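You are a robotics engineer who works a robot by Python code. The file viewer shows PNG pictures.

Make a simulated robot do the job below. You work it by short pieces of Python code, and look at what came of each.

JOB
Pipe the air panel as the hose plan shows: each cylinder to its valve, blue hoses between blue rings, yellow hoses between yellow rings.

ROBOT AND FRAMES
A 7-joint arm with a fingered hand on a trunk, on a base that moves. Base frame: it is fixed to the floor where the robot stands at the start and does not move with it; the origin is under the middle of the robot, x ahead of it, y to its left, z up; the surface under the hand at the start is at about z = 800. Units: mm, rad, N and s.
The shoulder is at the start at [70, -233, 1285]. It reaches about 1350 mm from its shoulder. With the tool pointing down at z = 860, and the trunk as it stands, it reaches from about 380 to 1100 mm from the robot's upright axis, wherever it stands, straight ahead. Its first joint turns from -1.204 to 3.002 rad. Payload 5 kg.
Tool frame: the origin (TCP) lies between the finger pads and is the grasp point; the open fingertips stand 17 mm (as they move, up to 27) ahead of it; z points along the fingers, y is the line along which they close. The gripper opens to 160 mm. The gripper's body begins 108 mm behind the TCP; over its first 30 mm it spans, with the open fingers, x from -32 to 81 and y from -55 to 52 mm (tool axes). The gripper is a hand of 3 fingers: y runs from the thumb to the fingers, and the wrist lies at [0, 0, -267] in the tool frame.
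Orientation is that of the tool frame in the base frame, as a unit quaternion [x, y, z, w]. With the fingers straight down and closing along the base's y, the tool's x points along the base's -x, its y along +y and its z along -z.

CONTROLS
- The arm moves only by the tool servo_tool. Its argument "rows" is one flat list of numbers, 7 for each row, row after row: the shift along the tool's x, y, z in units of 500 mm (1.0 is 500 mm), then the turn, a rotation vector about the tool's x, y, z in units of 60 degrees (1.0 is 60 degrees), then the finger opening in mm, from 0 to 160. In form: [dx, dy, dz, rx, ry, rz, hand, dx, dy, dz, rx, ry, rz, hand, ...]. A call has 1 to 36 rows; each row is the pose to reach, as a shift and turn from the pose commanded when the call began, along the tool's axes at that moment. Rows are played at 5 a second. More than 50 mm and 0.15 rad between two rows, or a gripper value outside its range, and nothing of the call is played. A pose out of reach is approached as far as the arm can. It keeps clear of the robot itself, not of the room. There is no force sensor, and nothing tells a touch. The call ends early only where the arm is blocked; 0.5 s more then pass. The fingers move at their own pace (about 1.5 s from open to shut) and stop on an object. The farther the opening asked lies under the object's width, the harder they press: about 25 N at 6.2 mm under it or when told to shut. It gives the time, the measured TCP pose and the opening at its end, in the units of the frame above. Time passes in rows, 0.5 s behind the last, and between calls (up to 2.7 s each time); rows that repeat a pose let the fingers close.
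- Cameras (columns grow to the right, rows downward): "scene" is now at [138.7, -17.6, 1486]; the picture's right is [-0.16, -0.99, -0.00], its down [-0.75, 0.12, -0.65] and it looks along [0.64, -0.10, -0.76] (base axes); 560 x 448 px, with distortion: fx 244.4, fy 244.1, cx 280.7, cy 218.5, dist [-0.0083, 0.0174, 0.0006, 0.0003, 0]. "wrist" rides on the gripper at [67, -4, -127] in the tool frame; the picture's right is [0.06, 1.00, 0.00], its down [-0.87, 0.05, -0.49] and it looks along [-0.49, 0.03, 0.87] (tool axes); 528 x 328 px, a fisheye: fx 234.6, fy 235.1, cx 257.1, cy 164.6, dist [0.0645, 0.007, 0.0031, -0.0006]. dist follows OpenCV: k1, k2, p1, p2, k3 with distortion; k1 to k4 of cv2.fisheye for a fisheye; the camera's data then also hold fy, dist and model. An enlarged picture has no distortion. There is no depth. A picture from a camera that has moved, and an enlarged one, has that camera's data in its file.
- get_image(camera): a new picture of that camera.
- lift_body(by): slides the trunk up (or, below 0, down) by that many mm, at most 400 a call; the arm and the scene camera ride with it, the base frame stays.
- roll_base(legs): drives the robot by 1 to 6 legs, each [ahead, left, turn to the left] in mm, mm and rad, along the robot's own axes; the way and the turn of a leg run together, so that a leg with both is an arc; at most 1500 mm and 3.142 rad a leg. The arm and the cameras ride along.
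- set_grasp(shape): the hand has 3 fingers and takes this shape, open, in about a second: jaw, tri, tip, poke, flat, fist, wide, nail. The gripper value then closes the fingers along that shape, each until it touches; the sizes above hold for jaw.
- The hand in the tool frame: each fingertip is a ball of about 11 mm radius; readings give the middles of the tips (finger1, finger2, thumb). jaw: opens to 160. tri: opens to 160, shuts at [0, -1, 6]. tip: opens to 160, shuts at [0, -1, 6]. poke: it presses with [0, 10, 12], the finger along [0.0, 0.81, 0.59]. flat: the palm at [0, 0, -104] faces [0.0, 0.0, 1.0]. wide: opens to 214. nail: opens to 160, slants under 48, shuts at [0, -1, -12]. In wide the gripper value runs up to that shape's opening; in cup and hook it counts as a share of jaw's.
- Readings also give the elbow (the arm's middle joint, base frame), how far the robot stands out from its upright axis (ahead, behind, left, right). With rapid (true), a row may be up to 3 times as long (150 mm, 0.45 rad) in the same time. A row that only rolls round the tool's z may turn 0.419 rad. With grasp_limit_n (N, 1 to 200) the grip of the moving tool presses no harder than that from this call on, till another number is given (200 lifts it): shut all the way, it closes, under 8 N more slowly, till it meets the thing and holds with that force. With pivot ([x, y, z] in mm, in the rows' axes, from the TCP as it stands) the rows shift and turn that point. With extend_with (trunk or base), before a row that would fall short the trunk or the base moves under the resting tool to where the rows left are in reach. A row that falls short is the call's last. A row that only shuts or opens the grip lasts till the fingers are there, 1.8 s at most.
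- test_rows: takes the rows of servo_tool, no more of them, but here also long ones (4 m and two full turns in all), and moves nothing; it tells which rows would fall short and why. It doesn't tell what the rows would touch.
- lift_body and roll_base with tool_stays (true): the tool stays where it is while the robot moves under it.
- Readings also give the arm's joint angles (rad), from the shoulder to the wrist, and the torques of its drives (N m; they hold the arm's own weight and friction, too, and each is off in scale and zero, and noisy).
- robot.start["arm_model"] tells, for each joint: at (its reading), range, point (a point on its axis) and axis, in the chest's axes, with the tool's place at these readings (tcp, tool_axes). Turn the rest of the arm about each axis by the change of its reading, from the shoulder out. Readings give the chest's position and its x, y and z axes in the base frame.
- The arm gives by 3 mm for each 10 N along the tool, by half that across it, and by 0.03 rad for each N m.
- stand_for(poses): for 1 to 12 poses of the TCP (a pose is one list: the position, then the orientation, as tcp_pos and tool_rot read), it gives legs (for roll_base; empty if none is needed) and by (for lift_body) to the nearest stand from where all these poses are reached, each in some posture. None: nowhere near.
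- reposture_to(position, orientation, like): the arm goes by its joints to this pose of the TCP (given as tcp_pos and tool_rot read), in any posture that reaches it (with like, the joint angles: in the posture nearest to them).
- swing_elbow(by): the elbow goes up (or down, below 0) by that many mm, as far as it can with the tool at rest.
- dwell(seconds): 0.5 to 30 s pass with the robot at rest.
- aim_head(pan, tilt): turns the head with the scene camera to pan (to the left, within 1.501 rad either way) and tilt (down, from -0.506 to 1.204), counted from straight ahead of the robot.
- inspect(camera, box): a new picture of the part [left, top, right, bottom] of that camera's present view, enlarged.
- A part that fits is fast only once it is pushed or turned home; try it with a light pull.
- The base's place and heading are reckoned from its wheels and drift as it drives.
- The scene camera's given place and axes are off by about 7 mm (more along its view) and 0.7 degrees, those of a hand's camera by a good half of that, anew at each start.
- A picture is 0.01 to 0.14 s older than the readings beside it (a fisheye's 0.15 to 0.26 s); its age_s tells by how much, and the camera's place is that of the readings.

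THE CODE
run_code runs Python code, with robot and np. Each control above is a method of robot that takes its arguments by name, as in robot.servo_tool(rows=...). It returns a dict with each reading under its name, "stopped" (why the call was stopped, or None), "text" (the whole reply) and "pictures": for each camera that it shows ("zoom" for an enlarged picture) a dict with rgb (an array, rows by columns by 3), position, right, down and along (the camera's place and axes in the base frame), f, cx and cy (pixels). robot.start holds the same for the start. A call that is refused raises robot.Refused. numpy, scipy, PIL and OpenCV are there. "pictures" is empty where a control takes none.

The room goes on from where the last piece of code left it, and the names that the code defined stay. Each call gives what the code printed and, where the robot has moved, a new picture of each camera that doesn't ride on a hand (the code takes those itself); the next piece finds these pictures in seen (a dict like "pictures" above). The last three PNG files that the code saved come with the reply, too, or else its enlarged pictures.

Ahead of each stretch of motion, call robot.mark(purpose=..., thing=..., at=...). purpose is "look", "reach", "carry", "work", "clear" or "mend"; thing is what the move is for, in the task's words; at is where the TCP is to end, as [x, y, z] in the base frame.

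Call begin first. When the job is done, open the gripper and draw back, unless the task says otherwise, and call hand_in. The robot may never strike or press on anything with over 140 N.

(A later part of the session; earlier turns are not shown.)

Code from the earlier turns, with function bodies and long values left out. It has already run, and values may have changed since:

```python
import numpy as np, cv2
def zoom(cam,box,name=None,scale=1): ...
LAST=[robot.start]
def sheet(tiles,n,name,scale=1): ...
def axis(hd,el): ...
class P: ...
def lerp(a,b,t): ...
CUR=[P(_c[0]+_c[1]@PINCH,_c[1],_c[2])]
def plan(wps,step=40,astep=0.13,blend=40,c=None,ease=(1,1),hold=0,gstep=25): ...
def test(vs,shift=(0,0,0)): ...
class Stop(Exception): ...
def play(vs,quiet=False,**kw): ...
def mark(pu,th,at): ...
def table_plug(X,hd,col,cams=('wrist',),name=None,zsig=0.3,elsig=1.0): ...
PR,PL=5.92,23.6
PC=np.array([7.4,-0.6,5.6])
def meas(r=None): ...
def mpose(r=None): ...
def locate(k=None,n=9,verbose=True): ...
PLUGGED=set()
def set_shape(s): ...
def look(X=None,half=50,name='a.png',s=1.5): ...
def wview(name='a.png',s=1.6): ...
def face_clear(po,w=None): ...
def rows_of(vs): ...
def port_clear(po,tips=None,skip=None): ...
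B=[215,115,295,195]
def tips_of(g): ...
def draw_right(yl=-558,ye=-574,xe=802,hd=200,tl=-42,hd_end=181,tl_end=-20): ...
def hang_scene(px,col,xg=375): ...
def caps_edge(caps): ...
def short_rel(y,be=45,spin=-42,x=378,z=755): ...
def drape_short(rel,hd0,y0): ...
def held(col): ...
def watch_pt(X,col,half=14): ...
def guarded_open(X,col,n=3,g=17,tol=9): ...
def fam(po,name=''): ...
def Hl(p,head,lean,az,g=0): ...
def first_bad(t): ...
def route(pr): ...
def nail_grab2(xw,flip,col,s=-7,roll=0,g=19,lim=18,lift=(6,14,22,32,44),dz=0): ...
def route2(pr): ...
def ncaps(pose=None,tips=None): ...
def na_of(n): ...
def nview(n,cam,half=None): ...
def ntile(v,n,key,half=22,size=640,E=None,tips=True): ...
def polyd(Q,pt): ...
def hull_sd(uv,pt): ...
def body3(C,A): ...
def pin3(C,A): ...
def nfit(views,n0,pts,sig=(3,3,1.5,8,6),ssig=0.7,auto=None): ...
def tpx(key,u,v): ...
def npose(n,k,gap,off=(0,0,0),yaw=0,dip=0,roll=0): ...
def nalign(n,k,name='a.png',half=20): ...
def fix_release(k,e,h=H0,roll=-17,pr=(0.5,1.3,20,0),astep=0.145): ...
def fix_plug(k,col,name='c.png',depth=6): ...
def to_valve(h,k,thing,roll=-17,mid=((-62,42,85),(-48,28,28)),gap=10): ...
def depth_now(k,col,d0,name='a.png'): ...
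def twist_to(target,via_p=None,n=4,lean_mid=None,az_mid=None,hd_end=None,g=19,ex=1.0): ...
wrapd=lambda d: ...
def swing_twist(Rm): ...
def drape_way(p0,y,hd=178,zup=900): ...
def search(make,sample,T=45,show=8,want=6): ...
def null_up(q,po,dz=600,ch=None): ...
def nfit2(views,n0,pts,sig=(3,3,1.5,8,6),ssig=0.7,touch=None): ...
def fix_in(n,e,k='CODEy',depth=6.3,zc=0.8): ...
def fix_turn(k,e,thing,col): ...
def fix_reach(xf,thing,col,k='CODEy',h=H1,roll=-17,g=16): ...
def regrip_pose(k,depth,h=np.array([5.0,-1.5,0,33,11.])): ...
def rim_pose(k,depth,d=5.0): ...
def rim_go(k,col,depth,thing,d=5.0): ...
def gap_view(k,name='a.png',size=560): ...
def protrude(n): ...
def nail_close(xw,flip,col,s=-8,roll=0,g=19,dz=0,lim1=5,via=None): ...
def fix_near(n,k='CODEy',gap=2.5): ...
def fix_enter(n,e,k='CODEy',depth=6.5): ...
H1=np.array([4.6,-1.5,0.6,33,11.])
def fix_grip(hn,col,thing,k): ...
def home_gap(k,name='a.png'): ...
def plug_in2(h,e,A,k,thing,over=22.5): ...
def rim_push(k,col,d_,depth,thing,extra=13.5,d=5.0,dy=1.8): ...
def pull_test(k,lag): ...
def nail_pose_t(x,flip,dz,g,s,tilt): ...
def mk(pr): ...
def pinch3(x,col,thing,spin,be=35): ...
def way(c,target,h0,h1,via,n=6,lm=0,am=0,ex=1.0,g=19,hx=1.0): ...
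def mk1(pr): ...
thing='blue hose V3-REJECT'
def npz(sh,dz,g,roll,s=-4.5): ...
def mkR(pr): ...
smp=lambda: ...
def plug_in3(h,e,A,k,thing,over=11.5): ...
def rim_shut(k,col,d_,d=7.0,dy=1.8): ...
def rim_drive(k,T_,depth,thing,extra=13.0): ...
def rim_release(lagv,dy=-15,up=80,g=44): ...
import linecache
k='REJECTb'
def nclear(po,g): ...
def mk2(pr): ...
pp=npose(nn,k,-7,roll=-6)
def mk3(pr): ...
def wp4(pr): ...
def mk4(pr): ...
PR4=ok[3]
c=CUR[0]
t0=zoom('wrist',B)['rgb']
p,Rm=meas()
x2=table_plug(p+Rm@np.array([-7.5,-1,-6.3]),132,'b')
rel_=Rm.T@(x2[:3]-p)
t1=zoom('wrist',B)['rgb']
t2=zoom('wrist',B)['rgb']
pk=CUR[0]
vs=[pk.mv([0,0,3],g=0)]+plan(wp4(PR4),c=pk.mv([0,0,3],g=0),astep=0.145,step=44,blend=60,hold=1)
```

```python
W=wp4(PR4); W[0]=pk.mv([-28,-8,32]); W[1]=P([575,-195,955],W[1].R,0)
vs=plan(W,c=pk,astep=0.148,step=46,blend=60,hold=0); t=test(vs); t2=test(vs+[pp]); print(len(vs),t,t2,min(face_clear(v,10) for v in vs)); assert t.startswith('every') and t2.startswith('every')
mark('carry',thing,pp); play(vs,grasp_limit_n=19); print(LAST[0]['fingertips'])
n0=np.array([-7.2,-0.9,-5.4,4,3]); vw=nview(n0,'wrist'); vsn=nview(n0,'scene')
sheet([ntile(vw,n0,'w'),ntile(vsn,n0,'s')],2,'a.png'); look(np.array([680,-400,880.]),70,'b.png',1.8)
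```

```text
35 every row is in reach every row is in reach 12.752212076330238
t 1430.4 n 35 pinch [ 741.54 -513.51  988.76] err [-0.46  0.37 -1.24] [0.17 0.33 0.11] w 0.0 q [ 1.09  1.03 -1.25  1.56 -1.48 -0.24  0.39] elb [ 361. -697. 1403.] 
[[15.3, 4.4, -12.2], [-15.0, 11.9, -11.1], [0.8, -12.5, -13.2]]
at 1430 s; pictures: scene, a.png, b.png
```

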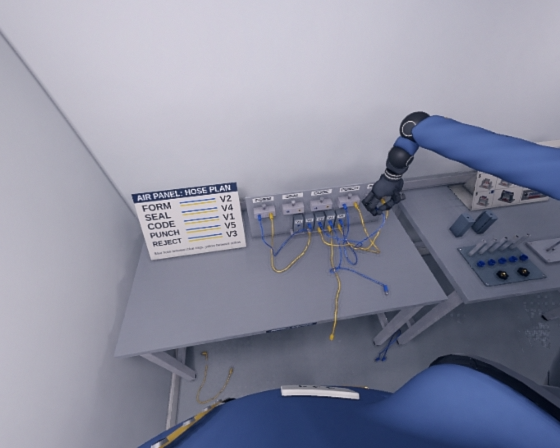

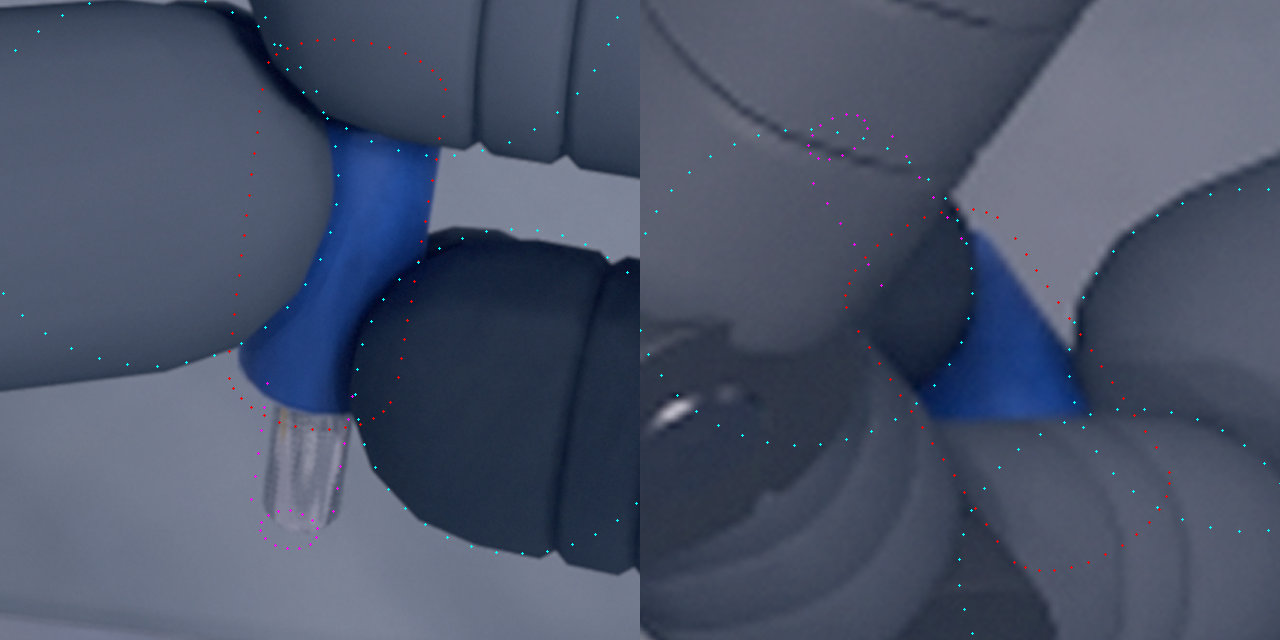

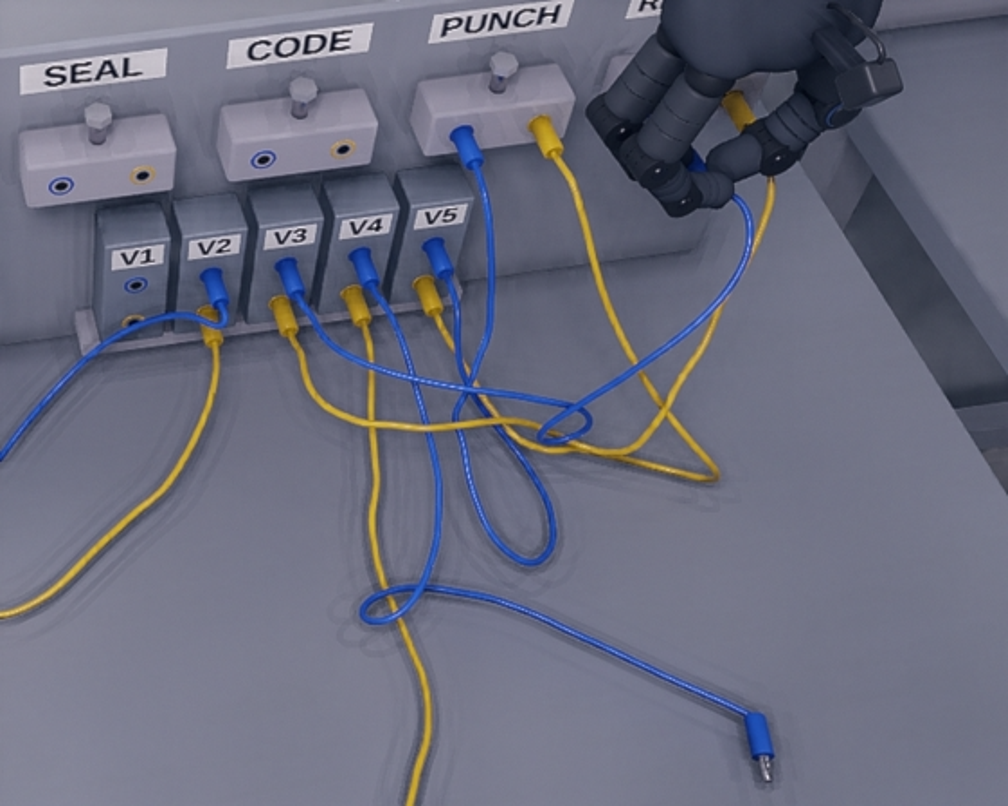

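```python
pts=[(0,'b',*tpx('w',u,v)) for u,v in[(238,352),(244,378),(264,398),(290,409),(320,413),(346,412),(440,150),(435,190),(429,232)]]
pts+=[(0,'p',*tpx('w',u,v)) for u,v in[(272,415),(266,460),(263,500),(275,522),(297,531),(320,528),(335,512),(343,470),(350,425)]]
pts+=[(1,'b',*tpx('s',u,v)) for u,v in[(345,235),(375,275),(405,315),(432,350)]]
n=nfit2([vw,vsn],n0,pts,sig=(3,3,0.5,8,3),ssig=2.0)
sheet([ntile(vw,n,'w',size=500),ntile(vsn,n,'s',size=500)],2,'b.png')
def fix_near2(n,k,roll=0,gap=2.5):
    p,Rm,o=locate(k); d=p-CUR[0].p; print('true - commanded',d)
    tg=npose(n,k,gap,roll=roll).mv(-d*0.7+[0,0,0.5]); vs=plan([tg.mv([-14,0,0]),tg],step=14,blend=8,hold=3); t=test(vs+[tg.mv([10,0,0])]); print(t,nclear(tg.mv([9,0,0]),4),nclear(tg.mv([9,0,0]),22)); assert t.startswith('every')
    play(vs); return nalign(n,k)
e,A,vw2=fix_near2(n,k,roll=-6)
```

```text
n [-6.26 -0.49 -5.12  3.4   4.34  0.61 -0.18] sd [0.38 0.07 0.52 0.26 0.5 ] rms 0.88 tip [-32.14  -2.03  -3.15]
rings ['REJECTb', 'CODEy', 'CODEb', 'V1b', 'SEALb'] hand shift [ 0.39 -0.23  0.34] turn [ 0.22 -0.02 -0.13] rms 0.47
true - commanded [-0.06  0.14 -0.9 ]
every row is in reach {'PUNCHy': 17.0, 'REJECTy': 7.1} {'PUNCHy': 9.2, 'REJECTy': 4.7}
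t 1432.1 n 8 pinch [ 768.78 -513.74  981.83] err [-1.64  0.71 -0.58] [-0.04  0.06  0.15] w 0.0 q [ 1.24  1.01 -1.48  1.58 -1.36 -0.31  0.47] elb [ 383. -687. 1435.] 
rings ['REJECTb', 'CODEy', 'V1b'] hand shift [ 1.7  -0.82 -0.29] turn [-0.08  0.08 -0.02] rms 0.56
tip - hole [-2.38 -0.13  0.18] axis [ 1.  0. -0.]
at 1432 s; pictures: scene, b.png, a.png
```

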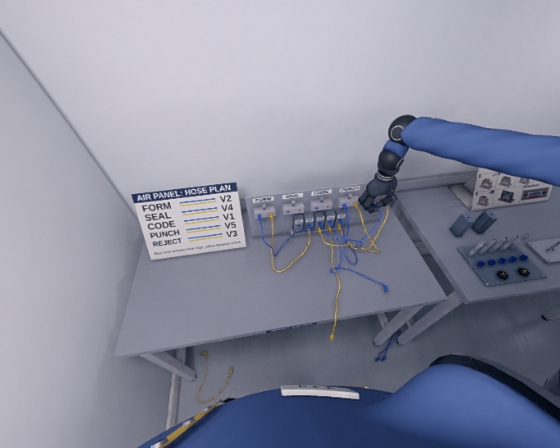

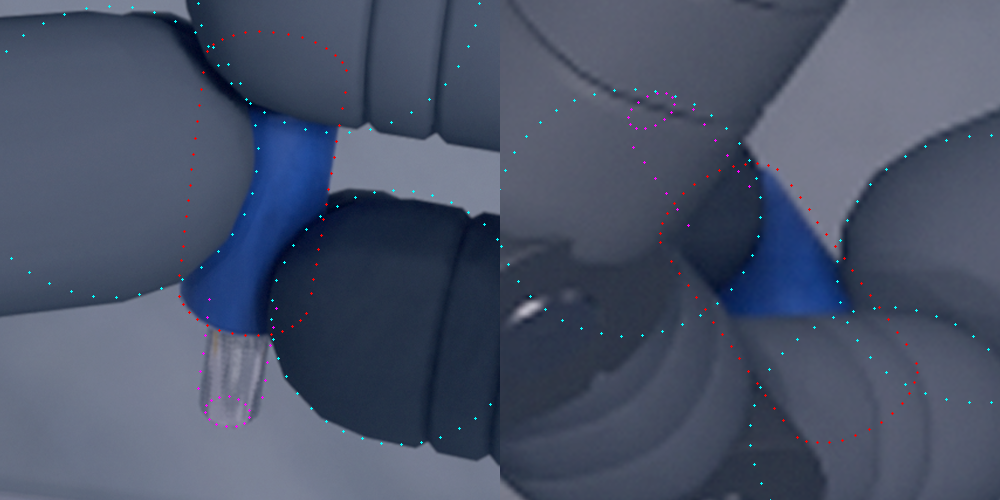

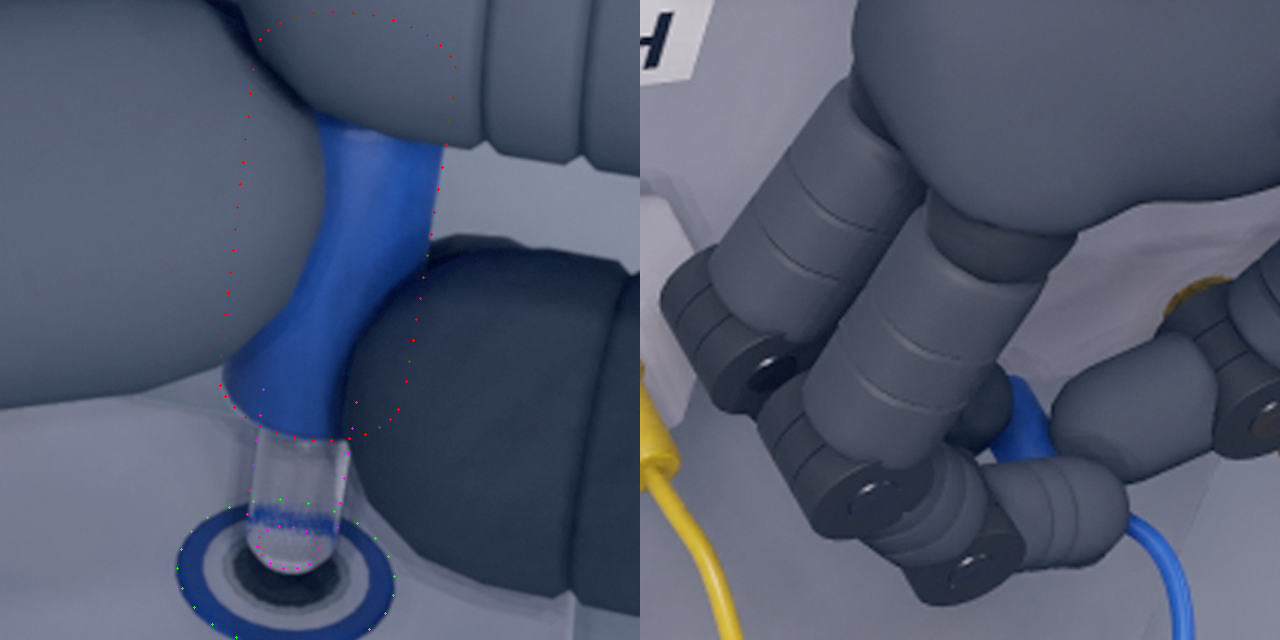

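```python
mark('work',thing,CUR[0].mv([9,0,0]))
e,okk=fix_enter(n,e,k,depth=7.3); print(e,okk)
```

```text
moved [ 5.68  0.91 -1.93] of 4.577851069776512
rings ['CODEy', 'CODEb', 'V1b'] hand shift [ 0.56 -1.9   0.55] turn [-0.02  0.03 -0.  ] rms 0.44
tip - hole [ 2.16 -0.25 -0.93] axis [ 1.  0. -0.]
[[15.2, 4.0, -11.0], [-14.8, 11.1, -10.8], [0.3, -12.6, -12.7]]
rings ['CODEy', 'CODEb', 'V1b'] hand shift [ 0.15 -1.02  0.01] turn [0.02 0.04 0.03] rms 0.30
tip - hole [ 5.41 -0.24 -0.52] axis [ 1.  0. -0.]
[ 5.41 -0.24 -0.52] True
at 1434 s; pictures: scene, b.png, a.png
```

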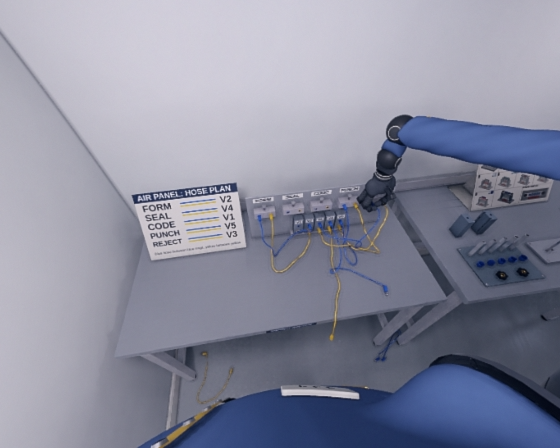

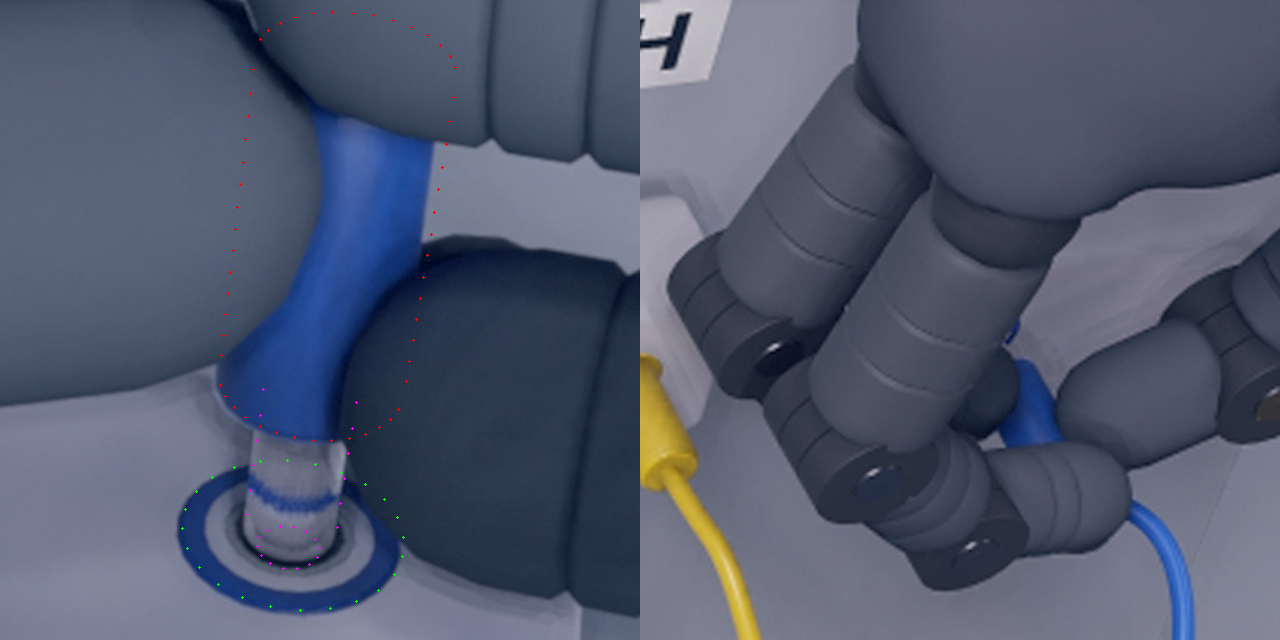

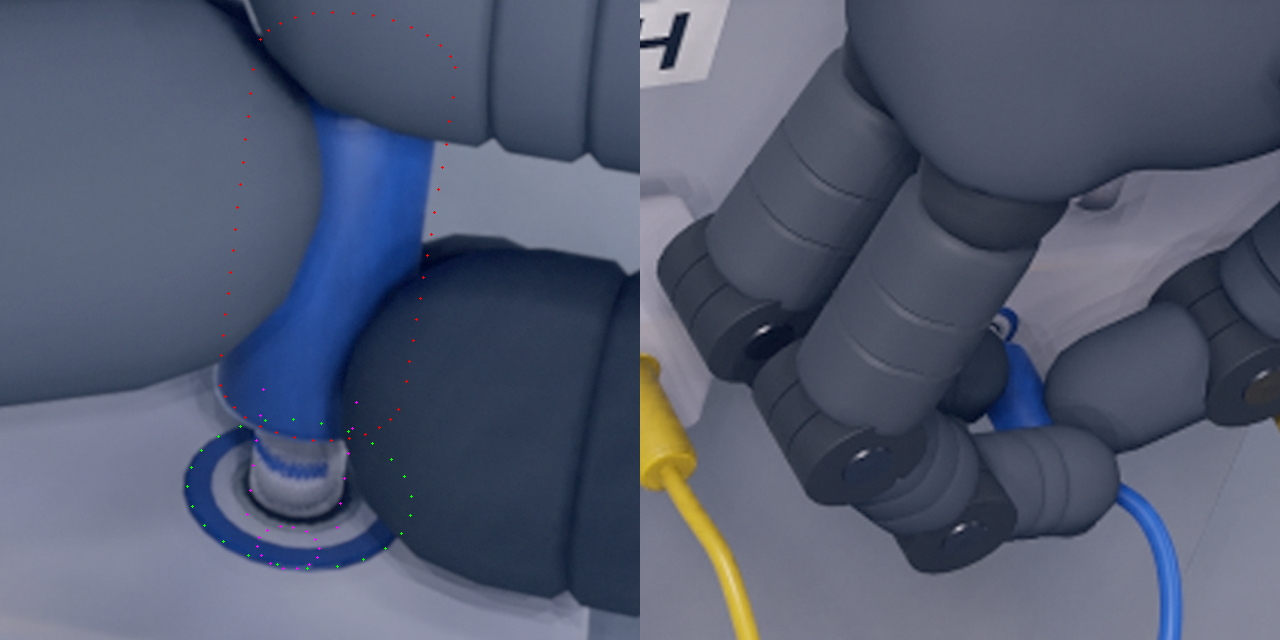

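```python
c=CUR[0]; play([c.mv([1.6,0.1,0.2]),c.mv([3.0,0.2,0.3]),c.mv([3.0,0.2,0.3])],quiet=True); print(LAST[0]['fingertips'])
e,A,vw=nalign(n,k); print(meas()[0]-CUR[0].p)
for pr in((0.7,1.3,45,-5),(0.6,1.4,40,-10),(0.8,1.1,50,-10),(0.5,1.3,55,-5),(0.9,1.0,55,-5),(0.7,1.3,20,-10),(0.5,1.5,10,-15)):
    vs,up=fix_release(k,e,h=H1,pr=pr); print(pr,len(vs),test(vs)[:100],min(face_clear(v) for v in vs[6:]))
```

```text
[[15.2, 4.0, -11.0], [-14.8, 11.1, -10.8], [0.3, -12.6, -12.7]]
rings ['CODEy', 'CODEb', 'V1b'] hand shift [ 0.26 -0.45 -0.41] turn [-0.07 -0.06 -0.09] rms 0.30
tip - hole [ 7.14 -0.27 -0.55] axis [ 1.  0. -0.]
[-3.41 -0.16 -1.6 ]
(0.7, 1.3, 45, -5) 32 every row is in reach 23.171305915962193
(0.6, 1.4, 40, -10) 32 every row is in reach 28.11205888291829
(0.8, 1.1, 50, -10) 32 every row is in reach 17.95166678933299
(0.5, 1.3, 55, -5) 32 every row is in reach 22.134071687395704
(0.9, 1.0, 55, -5) 32 every row is in reach 12.279807746692427
(0.7, 1.3, 20, -10) 33 every row is in reach 25.13790186791016
(0.5, 1.5, 10, -15) 33 every row is in reach 33.28331648193728
at 1435 s; pictures: scene, a.png
```

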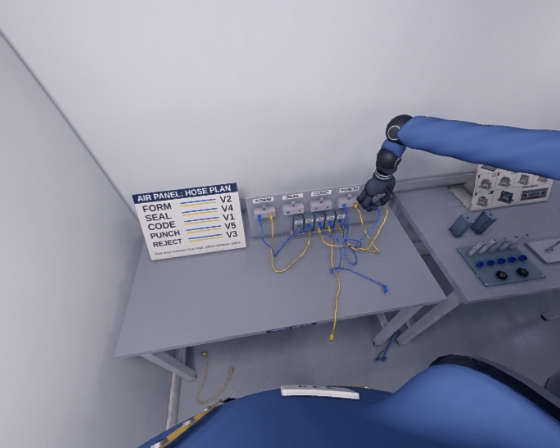

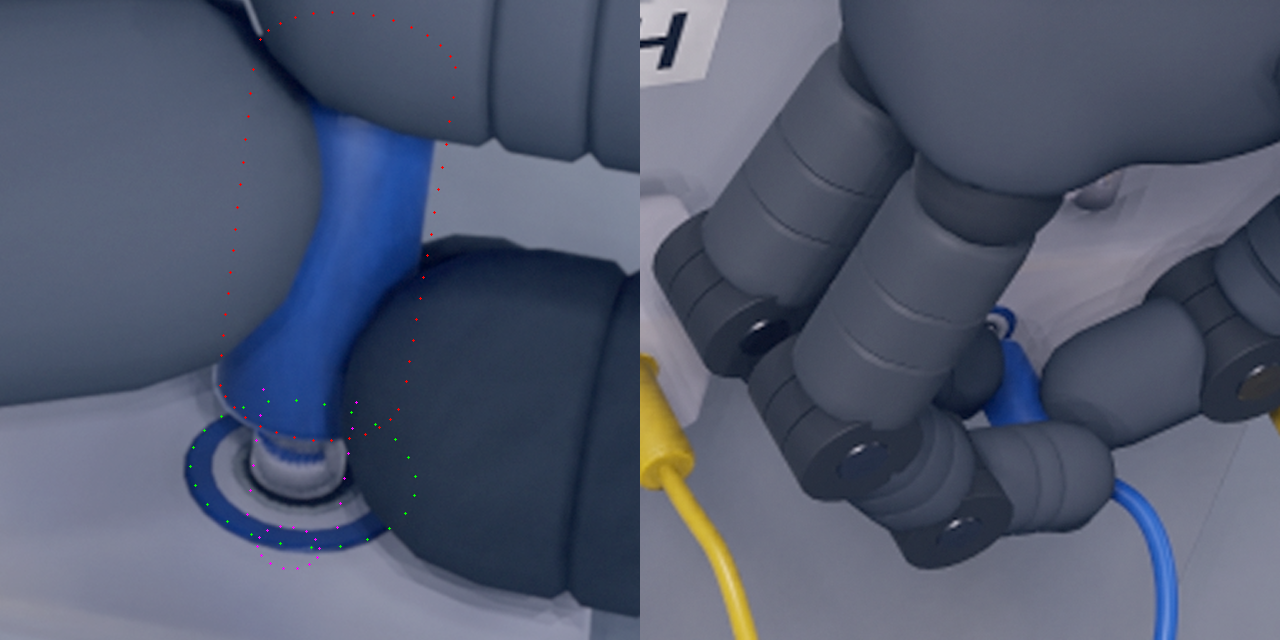

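```python
vs,up=fix_release(k,e,h=H1,pr=(0.6,1.4,40,-10)); assert test(vs).startswith('every')
mark('work',thing,up); play(vs); wview('b.png',1.5)
xf,v=fix_plug(k,'b','a.png')
```

```text
t 1442.9 n 32 pinch [ 711.5  -512.41 1067.68] err [ 0.6   0.7  -2.05] [ 0.16  0.22 -0.3 ] w 29.0 q [ 0.39  1.3  -1.1   2.16  0.51 -1.08  2.99] elb [ 155. -764. 1377.] 
rings ['CODEb', 'SEALy', 'V1b'] hand shift [-1.43 -1.91  0.89] turn [-0.14  0.18  0.33] rms 0.88
depth, heading, elevation, shift [ 7.02 -1.65 -0.4   0.01  0.1   0.01] n 52 rms 0.56
at 1443 s; pictures: scene, b.png, a.png
```

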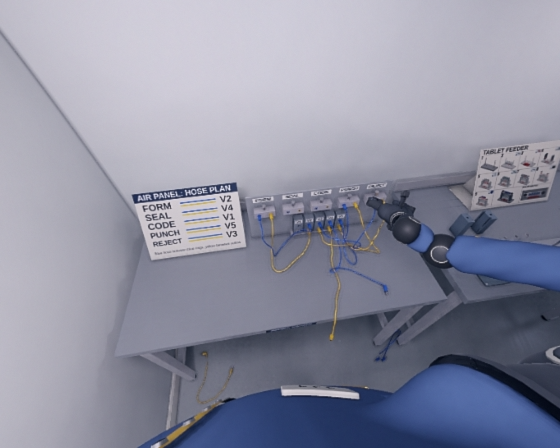

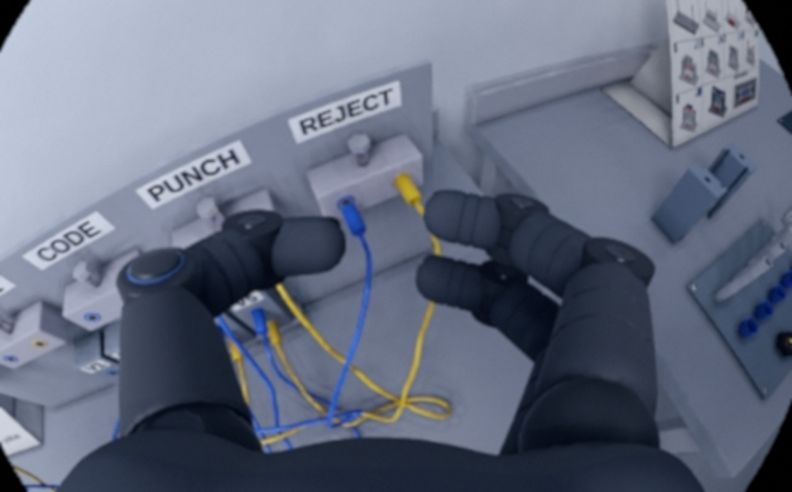

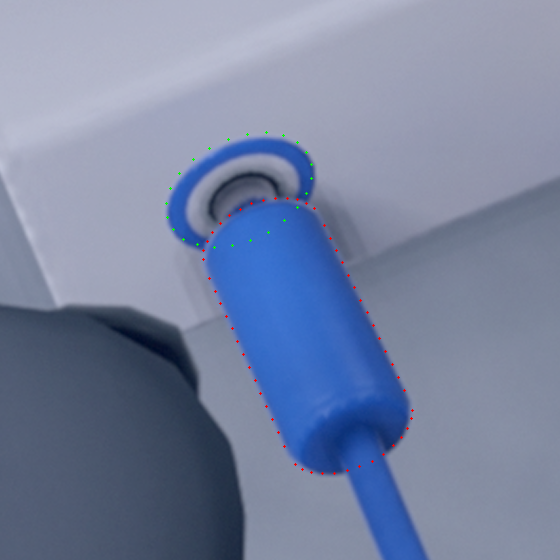

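```python
def rim_reach(k,col,depth,thing,d=7.0):
    pt,Rt,_=locate(k,verbose=False); dd=pt-CUR[0].p; gp=rim_pose(k,depth,d).mv(-0.5*dd+[0,0.9,0.4]); gp=P(gp.p,gp.R,15)
    vs=plan([gp.mv([-24,-3,46],g=44),gp.mv([-12,-2,17],g=34),gp.mv([-5,-1,2],g=22),gp],c=P(CUR[0].p,CUR[0].R,160),step=18,blend=10,gstep=19,hold=1)
    t=test(vs+[gp.mv([24,0,0])]); print(len(vs),t[:200],port_clear(gp,tips_of(15)),port_clear(gp.mv([9,0,0]),tips_of(0)))
    if not t.startswith('every'): raise Stop()
    mark('reach',thing,gp); set_shape('jaw'); play(vs,grasp_limit_n=30)
    xf2,v=fix_plug(k,col,'c.png',depth=depth); p,Rm=meas(); d_=(p+Rm@PC)-(xf2[:3]-axis(*xf2[3:5])*PL/2); print('pinch - rear face',d_); return d_,v
d_,v=rim_reach(k,'b',v[0],thing)
```

```text
12 every row is in reach {} {}
t 1446.7 n 12 pinch [ 759.13 -508.76  983.54] err [-0.64 -0.07 -0.44] [ 0.03  0.07 -0.28] w 16.9 q [ 0.36  1.14 -1.08  1.97  0.54 -0.99  2.92] elb [ 179. -731. 1298.] 
rings ['CODEy', 'V1b'] hand shift [-0.18 -0.98 -0.83] turn [0.04 0.07 0.01] rms 0.32
depth, heading, elevation, shift [ 7.29 -1.51 -1.14 -0.01 -0.49 -0.03] n 50 rms 0.44
pinch - rear face [-7.7   0.1  -0.93]
at 1447 s; pictures: scene, c.png
```

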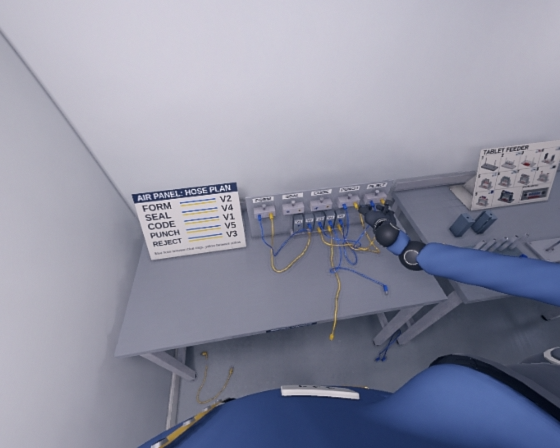

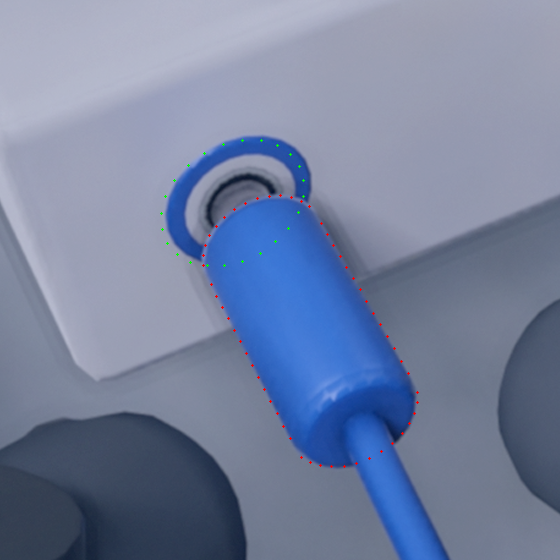

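```python
T_,v=rim_shut(k,'b',d_,d=6.6)
```

```text
2.3 [[15.0, 7.7, 4.4], [-15.4, 7.2, 4.6], [0.5, -9.7, 2.7]]
rings ['CODEy', 'V1b'] hand shift [-0.29 -1.26 -1.29] turn [-0.02  0.06 -0.03] rms 0.39
depth, heading, elevation, shift [ 8.   -0.66  0.47 -0.01 -0.08  0.01] n 30 rms 0.23
f1 [-8.   -7.82  6.68] thumb [-7.26 13.04 -2.26]
at 1448 s; pictures: scene, a.png
```

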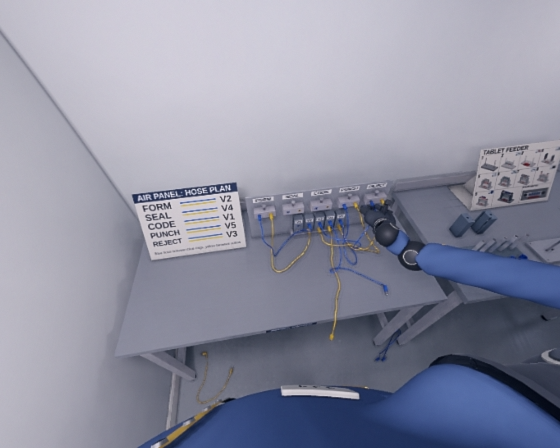

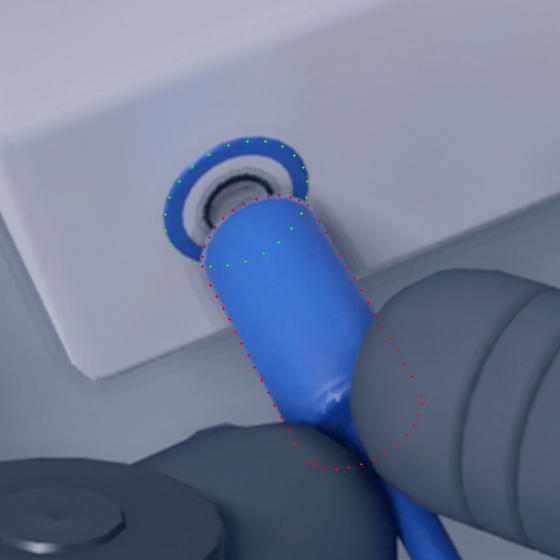

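```python
def play_push(vs,**kw):
    r=robot.servo_tool(rows=rows_of(vs),**kw); LAST[0]=r; CUR[0]=vs[-1]; print(r['stopped'],r['gripper_width'],r['fingertips'],'err',mpose().p-CUR[0].p); return r
def rim_drive(k,T_,depth,thing,extra=12.0):
    m=(T_[0]+T_[1])/2; c=CUR[0]; D=(-m[0]-9.5)+14.2-depth+extra; mark('work',thing,c.mv([D-extra,0,0]))
    off=np.array([0,-0.8*m[1],-0.6*m[2]]); b=min(0,-9.5-m[0])*0.7
    play_push([c.mv(off*0.7+[b,0,0],g=0),c.mv(off+[b,0,0],g=0)]+[c.mv(np.array([x*D,0,-0.02*x*D])+off,g=0) for x in(0.1,0.3,0.52,0.72,0.87,1,1)])
    return home_gap(k)
g_=rim_drive(k,T_,8.0,thing,extra=13); print(g_)
```

```text
None 0.0 [[15.1, 10.7, 6.3], [-15.4, 7.2, 4.6], [-0.4, -7.7, 3.0]] err [-4.69  1.54  0.67]
grey [6.5, 5.9, 6.2] lag [ 4.99 -0.41 -0.09]
6.2
at 1451 s; pictures: scene, a.png
```

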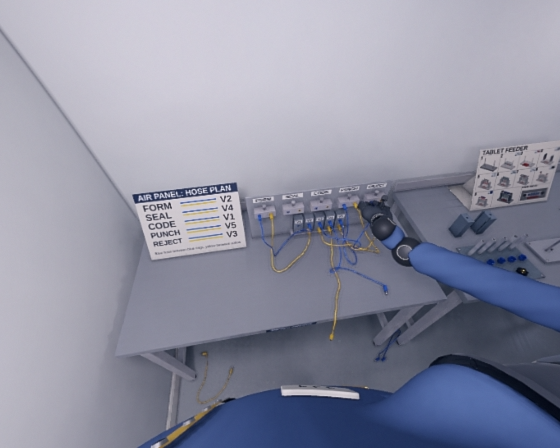

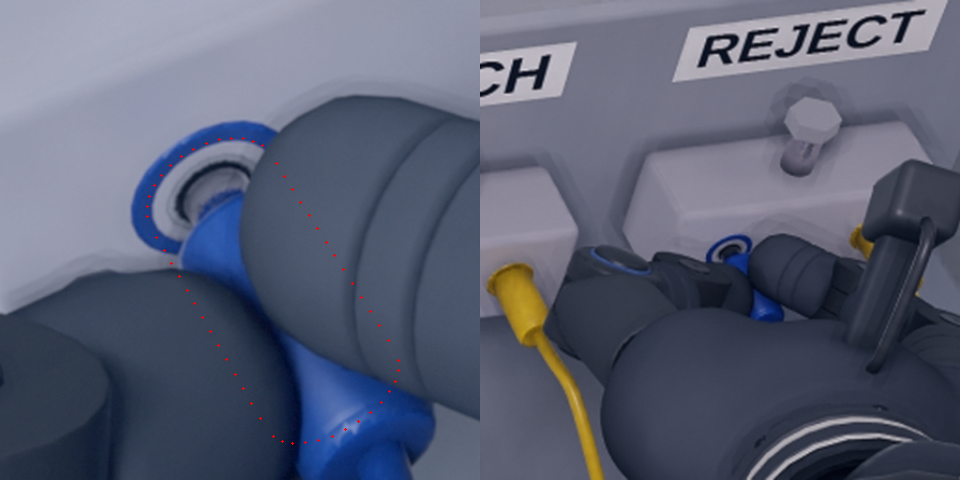

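```python
mark('mend',thing,CUR[0].mv([-24,0,0]))
c=CUR[0].mv([-3.5,0,0.5]); tg=rim_pose(k,7.5,7.5).mv([0,0.6,0.0]); tg=P(tg.p,tg.R,15)
play([c.mv([1,0,0],g=0),c.mv([0,0,0],g=10),c.mv([0,0,0],g=16),lerp(c,tg,0.35).mv([0,0,0],g=16),lerp(c,tg,0.8).mv([0,0,0],g=15),tg,tg],quiet=True)
xf2,v=fix_plug(k,'b','c.png',depth=7.5); p,Rm=meas(); d_=(p+Rm@PC)-(xf2[:3]-axis(*xf2[3:5])*PL/2); print('pinch - rear face',d_)
```

```text
rings ['CODEy', 'V1b'] hand shift [-0.21 -1.1  -0.33] turn [-0.05  0.06  0.02] rms 0.27
depth, heading, elevation, shift [ 8.39 -0.63 -0.97  0.01  0.   -0.14] n 51 rms 0.52
pinch - rear face [-7.61  0.2  -1.66]
at 1453 s; pictures: scene, c.png
```

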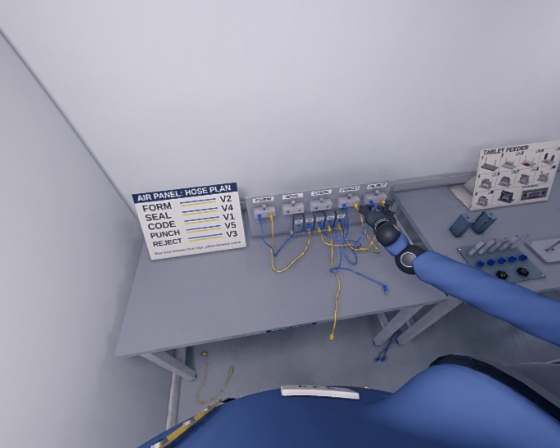

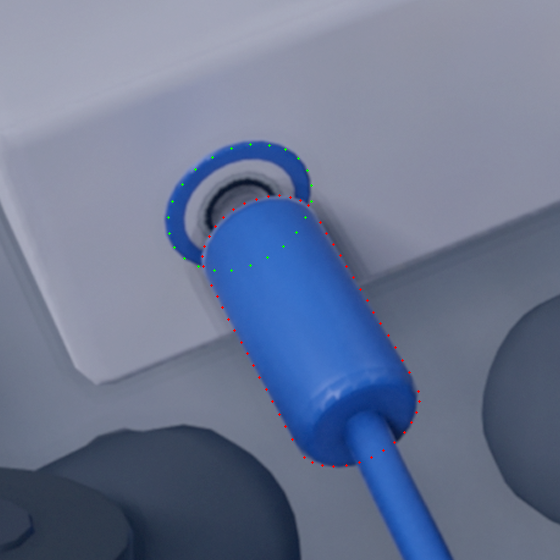

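```python
def tips_rel(k,col,depth,name='a.png'):
    xf2,v=fix_plug(k,col,name,depth=depth); p,Rm=meas(); rear=xf2[:3]-axis(*xf2[3:5])*PL/2
    T=[p+Rm@np.array(t_)-rear for t_ in LAST[0]['fingertips']]; print('f1',T[0],'thumb',T[2],'mid',(T[0]+T[2])/2); return [T[0],T[2]],v
def rim_shut(k,col,d_,depth,d=7.7):
    g=CUR[0].mv([-d-d_[0],0.8*(-0.3-d_[1]),0.8*(-1.4-d_[2])])
    play([g.mv([0,0,0],g=9),g.mv([0,0,0],g=4),g.mv([0,0,0],g=0),g.mv([0,0,0],g=0)],grasp_limit_n=60,quiet=True); print(LAST[0]['gripper_width'],LAST[0]['fingertips'])
    return tips_rel(k,col,depth)
T_,v=rim_shut(k,'b',d_,8.4)
```

```text
1.1 [[15.2, 6.4, 4.5], [-15.1, 5.1, 3.6], [-0.1, -8.1, 2.6]]
rings ['CODEy', 'V1b'] hand shift [-0.36 -1.76 -0.83] turn [-0.03  0.1   0.03] rms 0.45
depth, heading, elevation, shift [ 8.88  1.24  2.08  0.   -0.18  0.11] n 35 rms 0.61
f1 [-8.85 -8.24  5.07] thumb [-9.91 10.38 -4.93] mid [-9.38  1.07  0.07]
at 1455 s; pictures: scene, a.png
```

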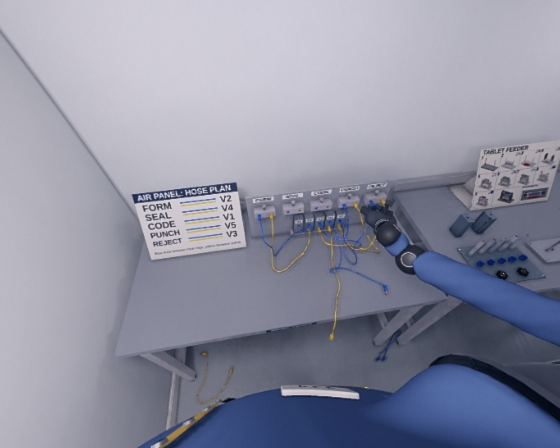

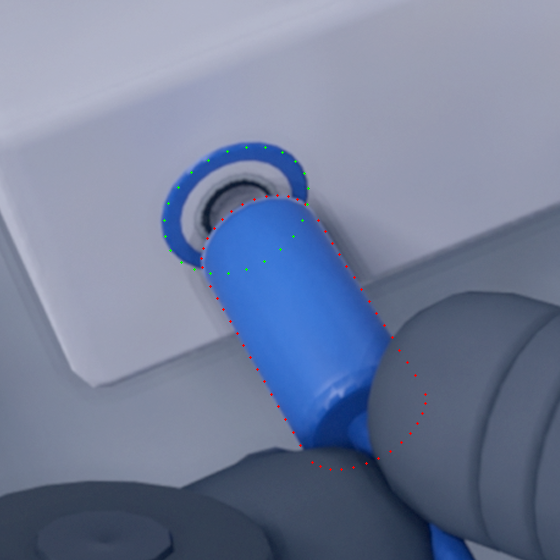

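```python
c=CUR[0]; mark('work',thing,c.mv([6,0,0]))
play_push([c.mv([x,-0.5*min(1,x/2),-0.06*x],g=0) for x in(1.5,4,6.5,8,8)]); T_,v=tips_rel(k,'b',10)
```

```text
None 0.3 [[14.7, 7.9, 4.4], [-14.7, 7.2, 5.0], [0.2, -7.2, 2.2]] err [-5.53  1.11 -2.41]
rings ['CODEy', 'V1b'] hand shift [ 0.08 -1.11  0.17] turn [-0.02  0.04  0.02] rms 0.28
depth, heading, elevation, shift [ 8.93  2.22  3.53 -0.01 -0.28  0.1 ] n 35 rms 0.62
f1 [-8.4  -8.51  4.63] thumb [-9.18 10.46 -4.45] mid [-8.79  0.97  0.09]
at 1456 s; pictures: scene, a.png
```

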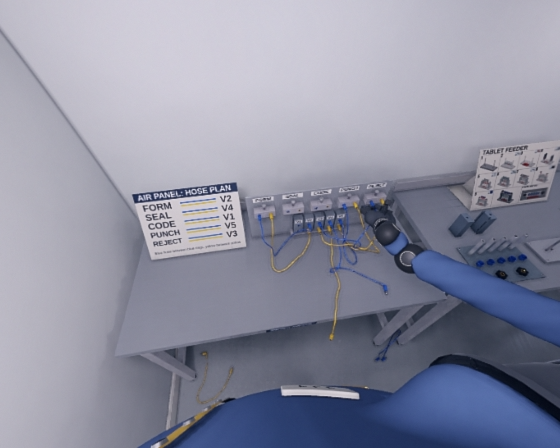

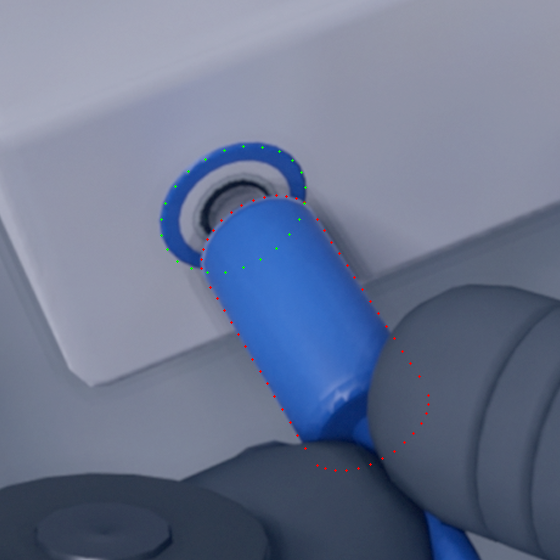

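```python
c=CUR[0]
play_push([c.mv([x,0.03*x,0.5+0.05*x],g=0) for x in(2,5,8,10.5,12,12)]); print(home_gap(k))
```

```text
None 0.7 [[15.7, 10.0, 4.9], [-14.7, 7.2, 5.0], [-0.1, -4.8, 1.0]] err [-9.29  3.17 -1.66]
grey [0.0, 0.0, 0.0] lag [ 9.98 -1.71  2.96]
0.0
at 1457 s; pictures: scene, a.png
```

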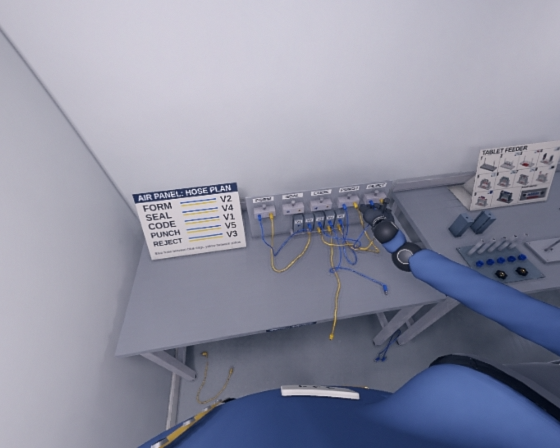

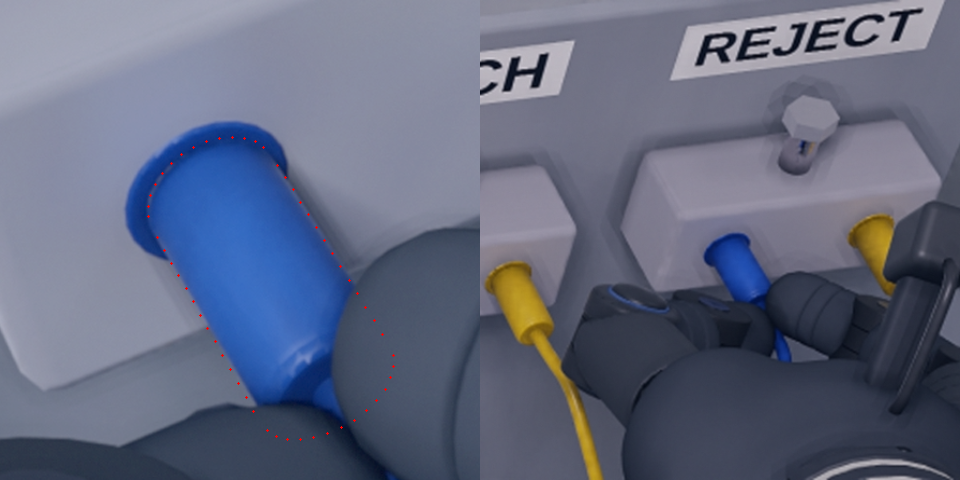

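```python
PLUGGED.add('REJECTb')
rel=rim_release([10,-2,2.5],dy=-10,up=75); t=test(rel); print(t); assert t.startswith('every')
mark('clear',thing,rel[-1]); play(rel,grasp_limit_n=40)
wview('a.png',2); look(np.array([740,-160,880.]),42,'b.png',2); look(np.array([500,330,0.]),45,'c.png',1.8)
hits=[i for i in range(330,426) if 'lift_body' in ''.join(linecache.cache['code%d'%i][2])]; print(hits)
```

```text
every row is in reach
t 1459.4 n 8 pinch [ 720.28 -517.93 1055.18] err [ 1.04  0.79 -2.39] [0.13 0.23 0.25] w 43.1 q [-0.15  0.99 -0.34  2.13  0.34 -1.01  2.7 ] elb [  56. -698. 1223.] 
[394, 396, 403]
at 1459 s; pictures: scene, a.png, b.png, c.png
```

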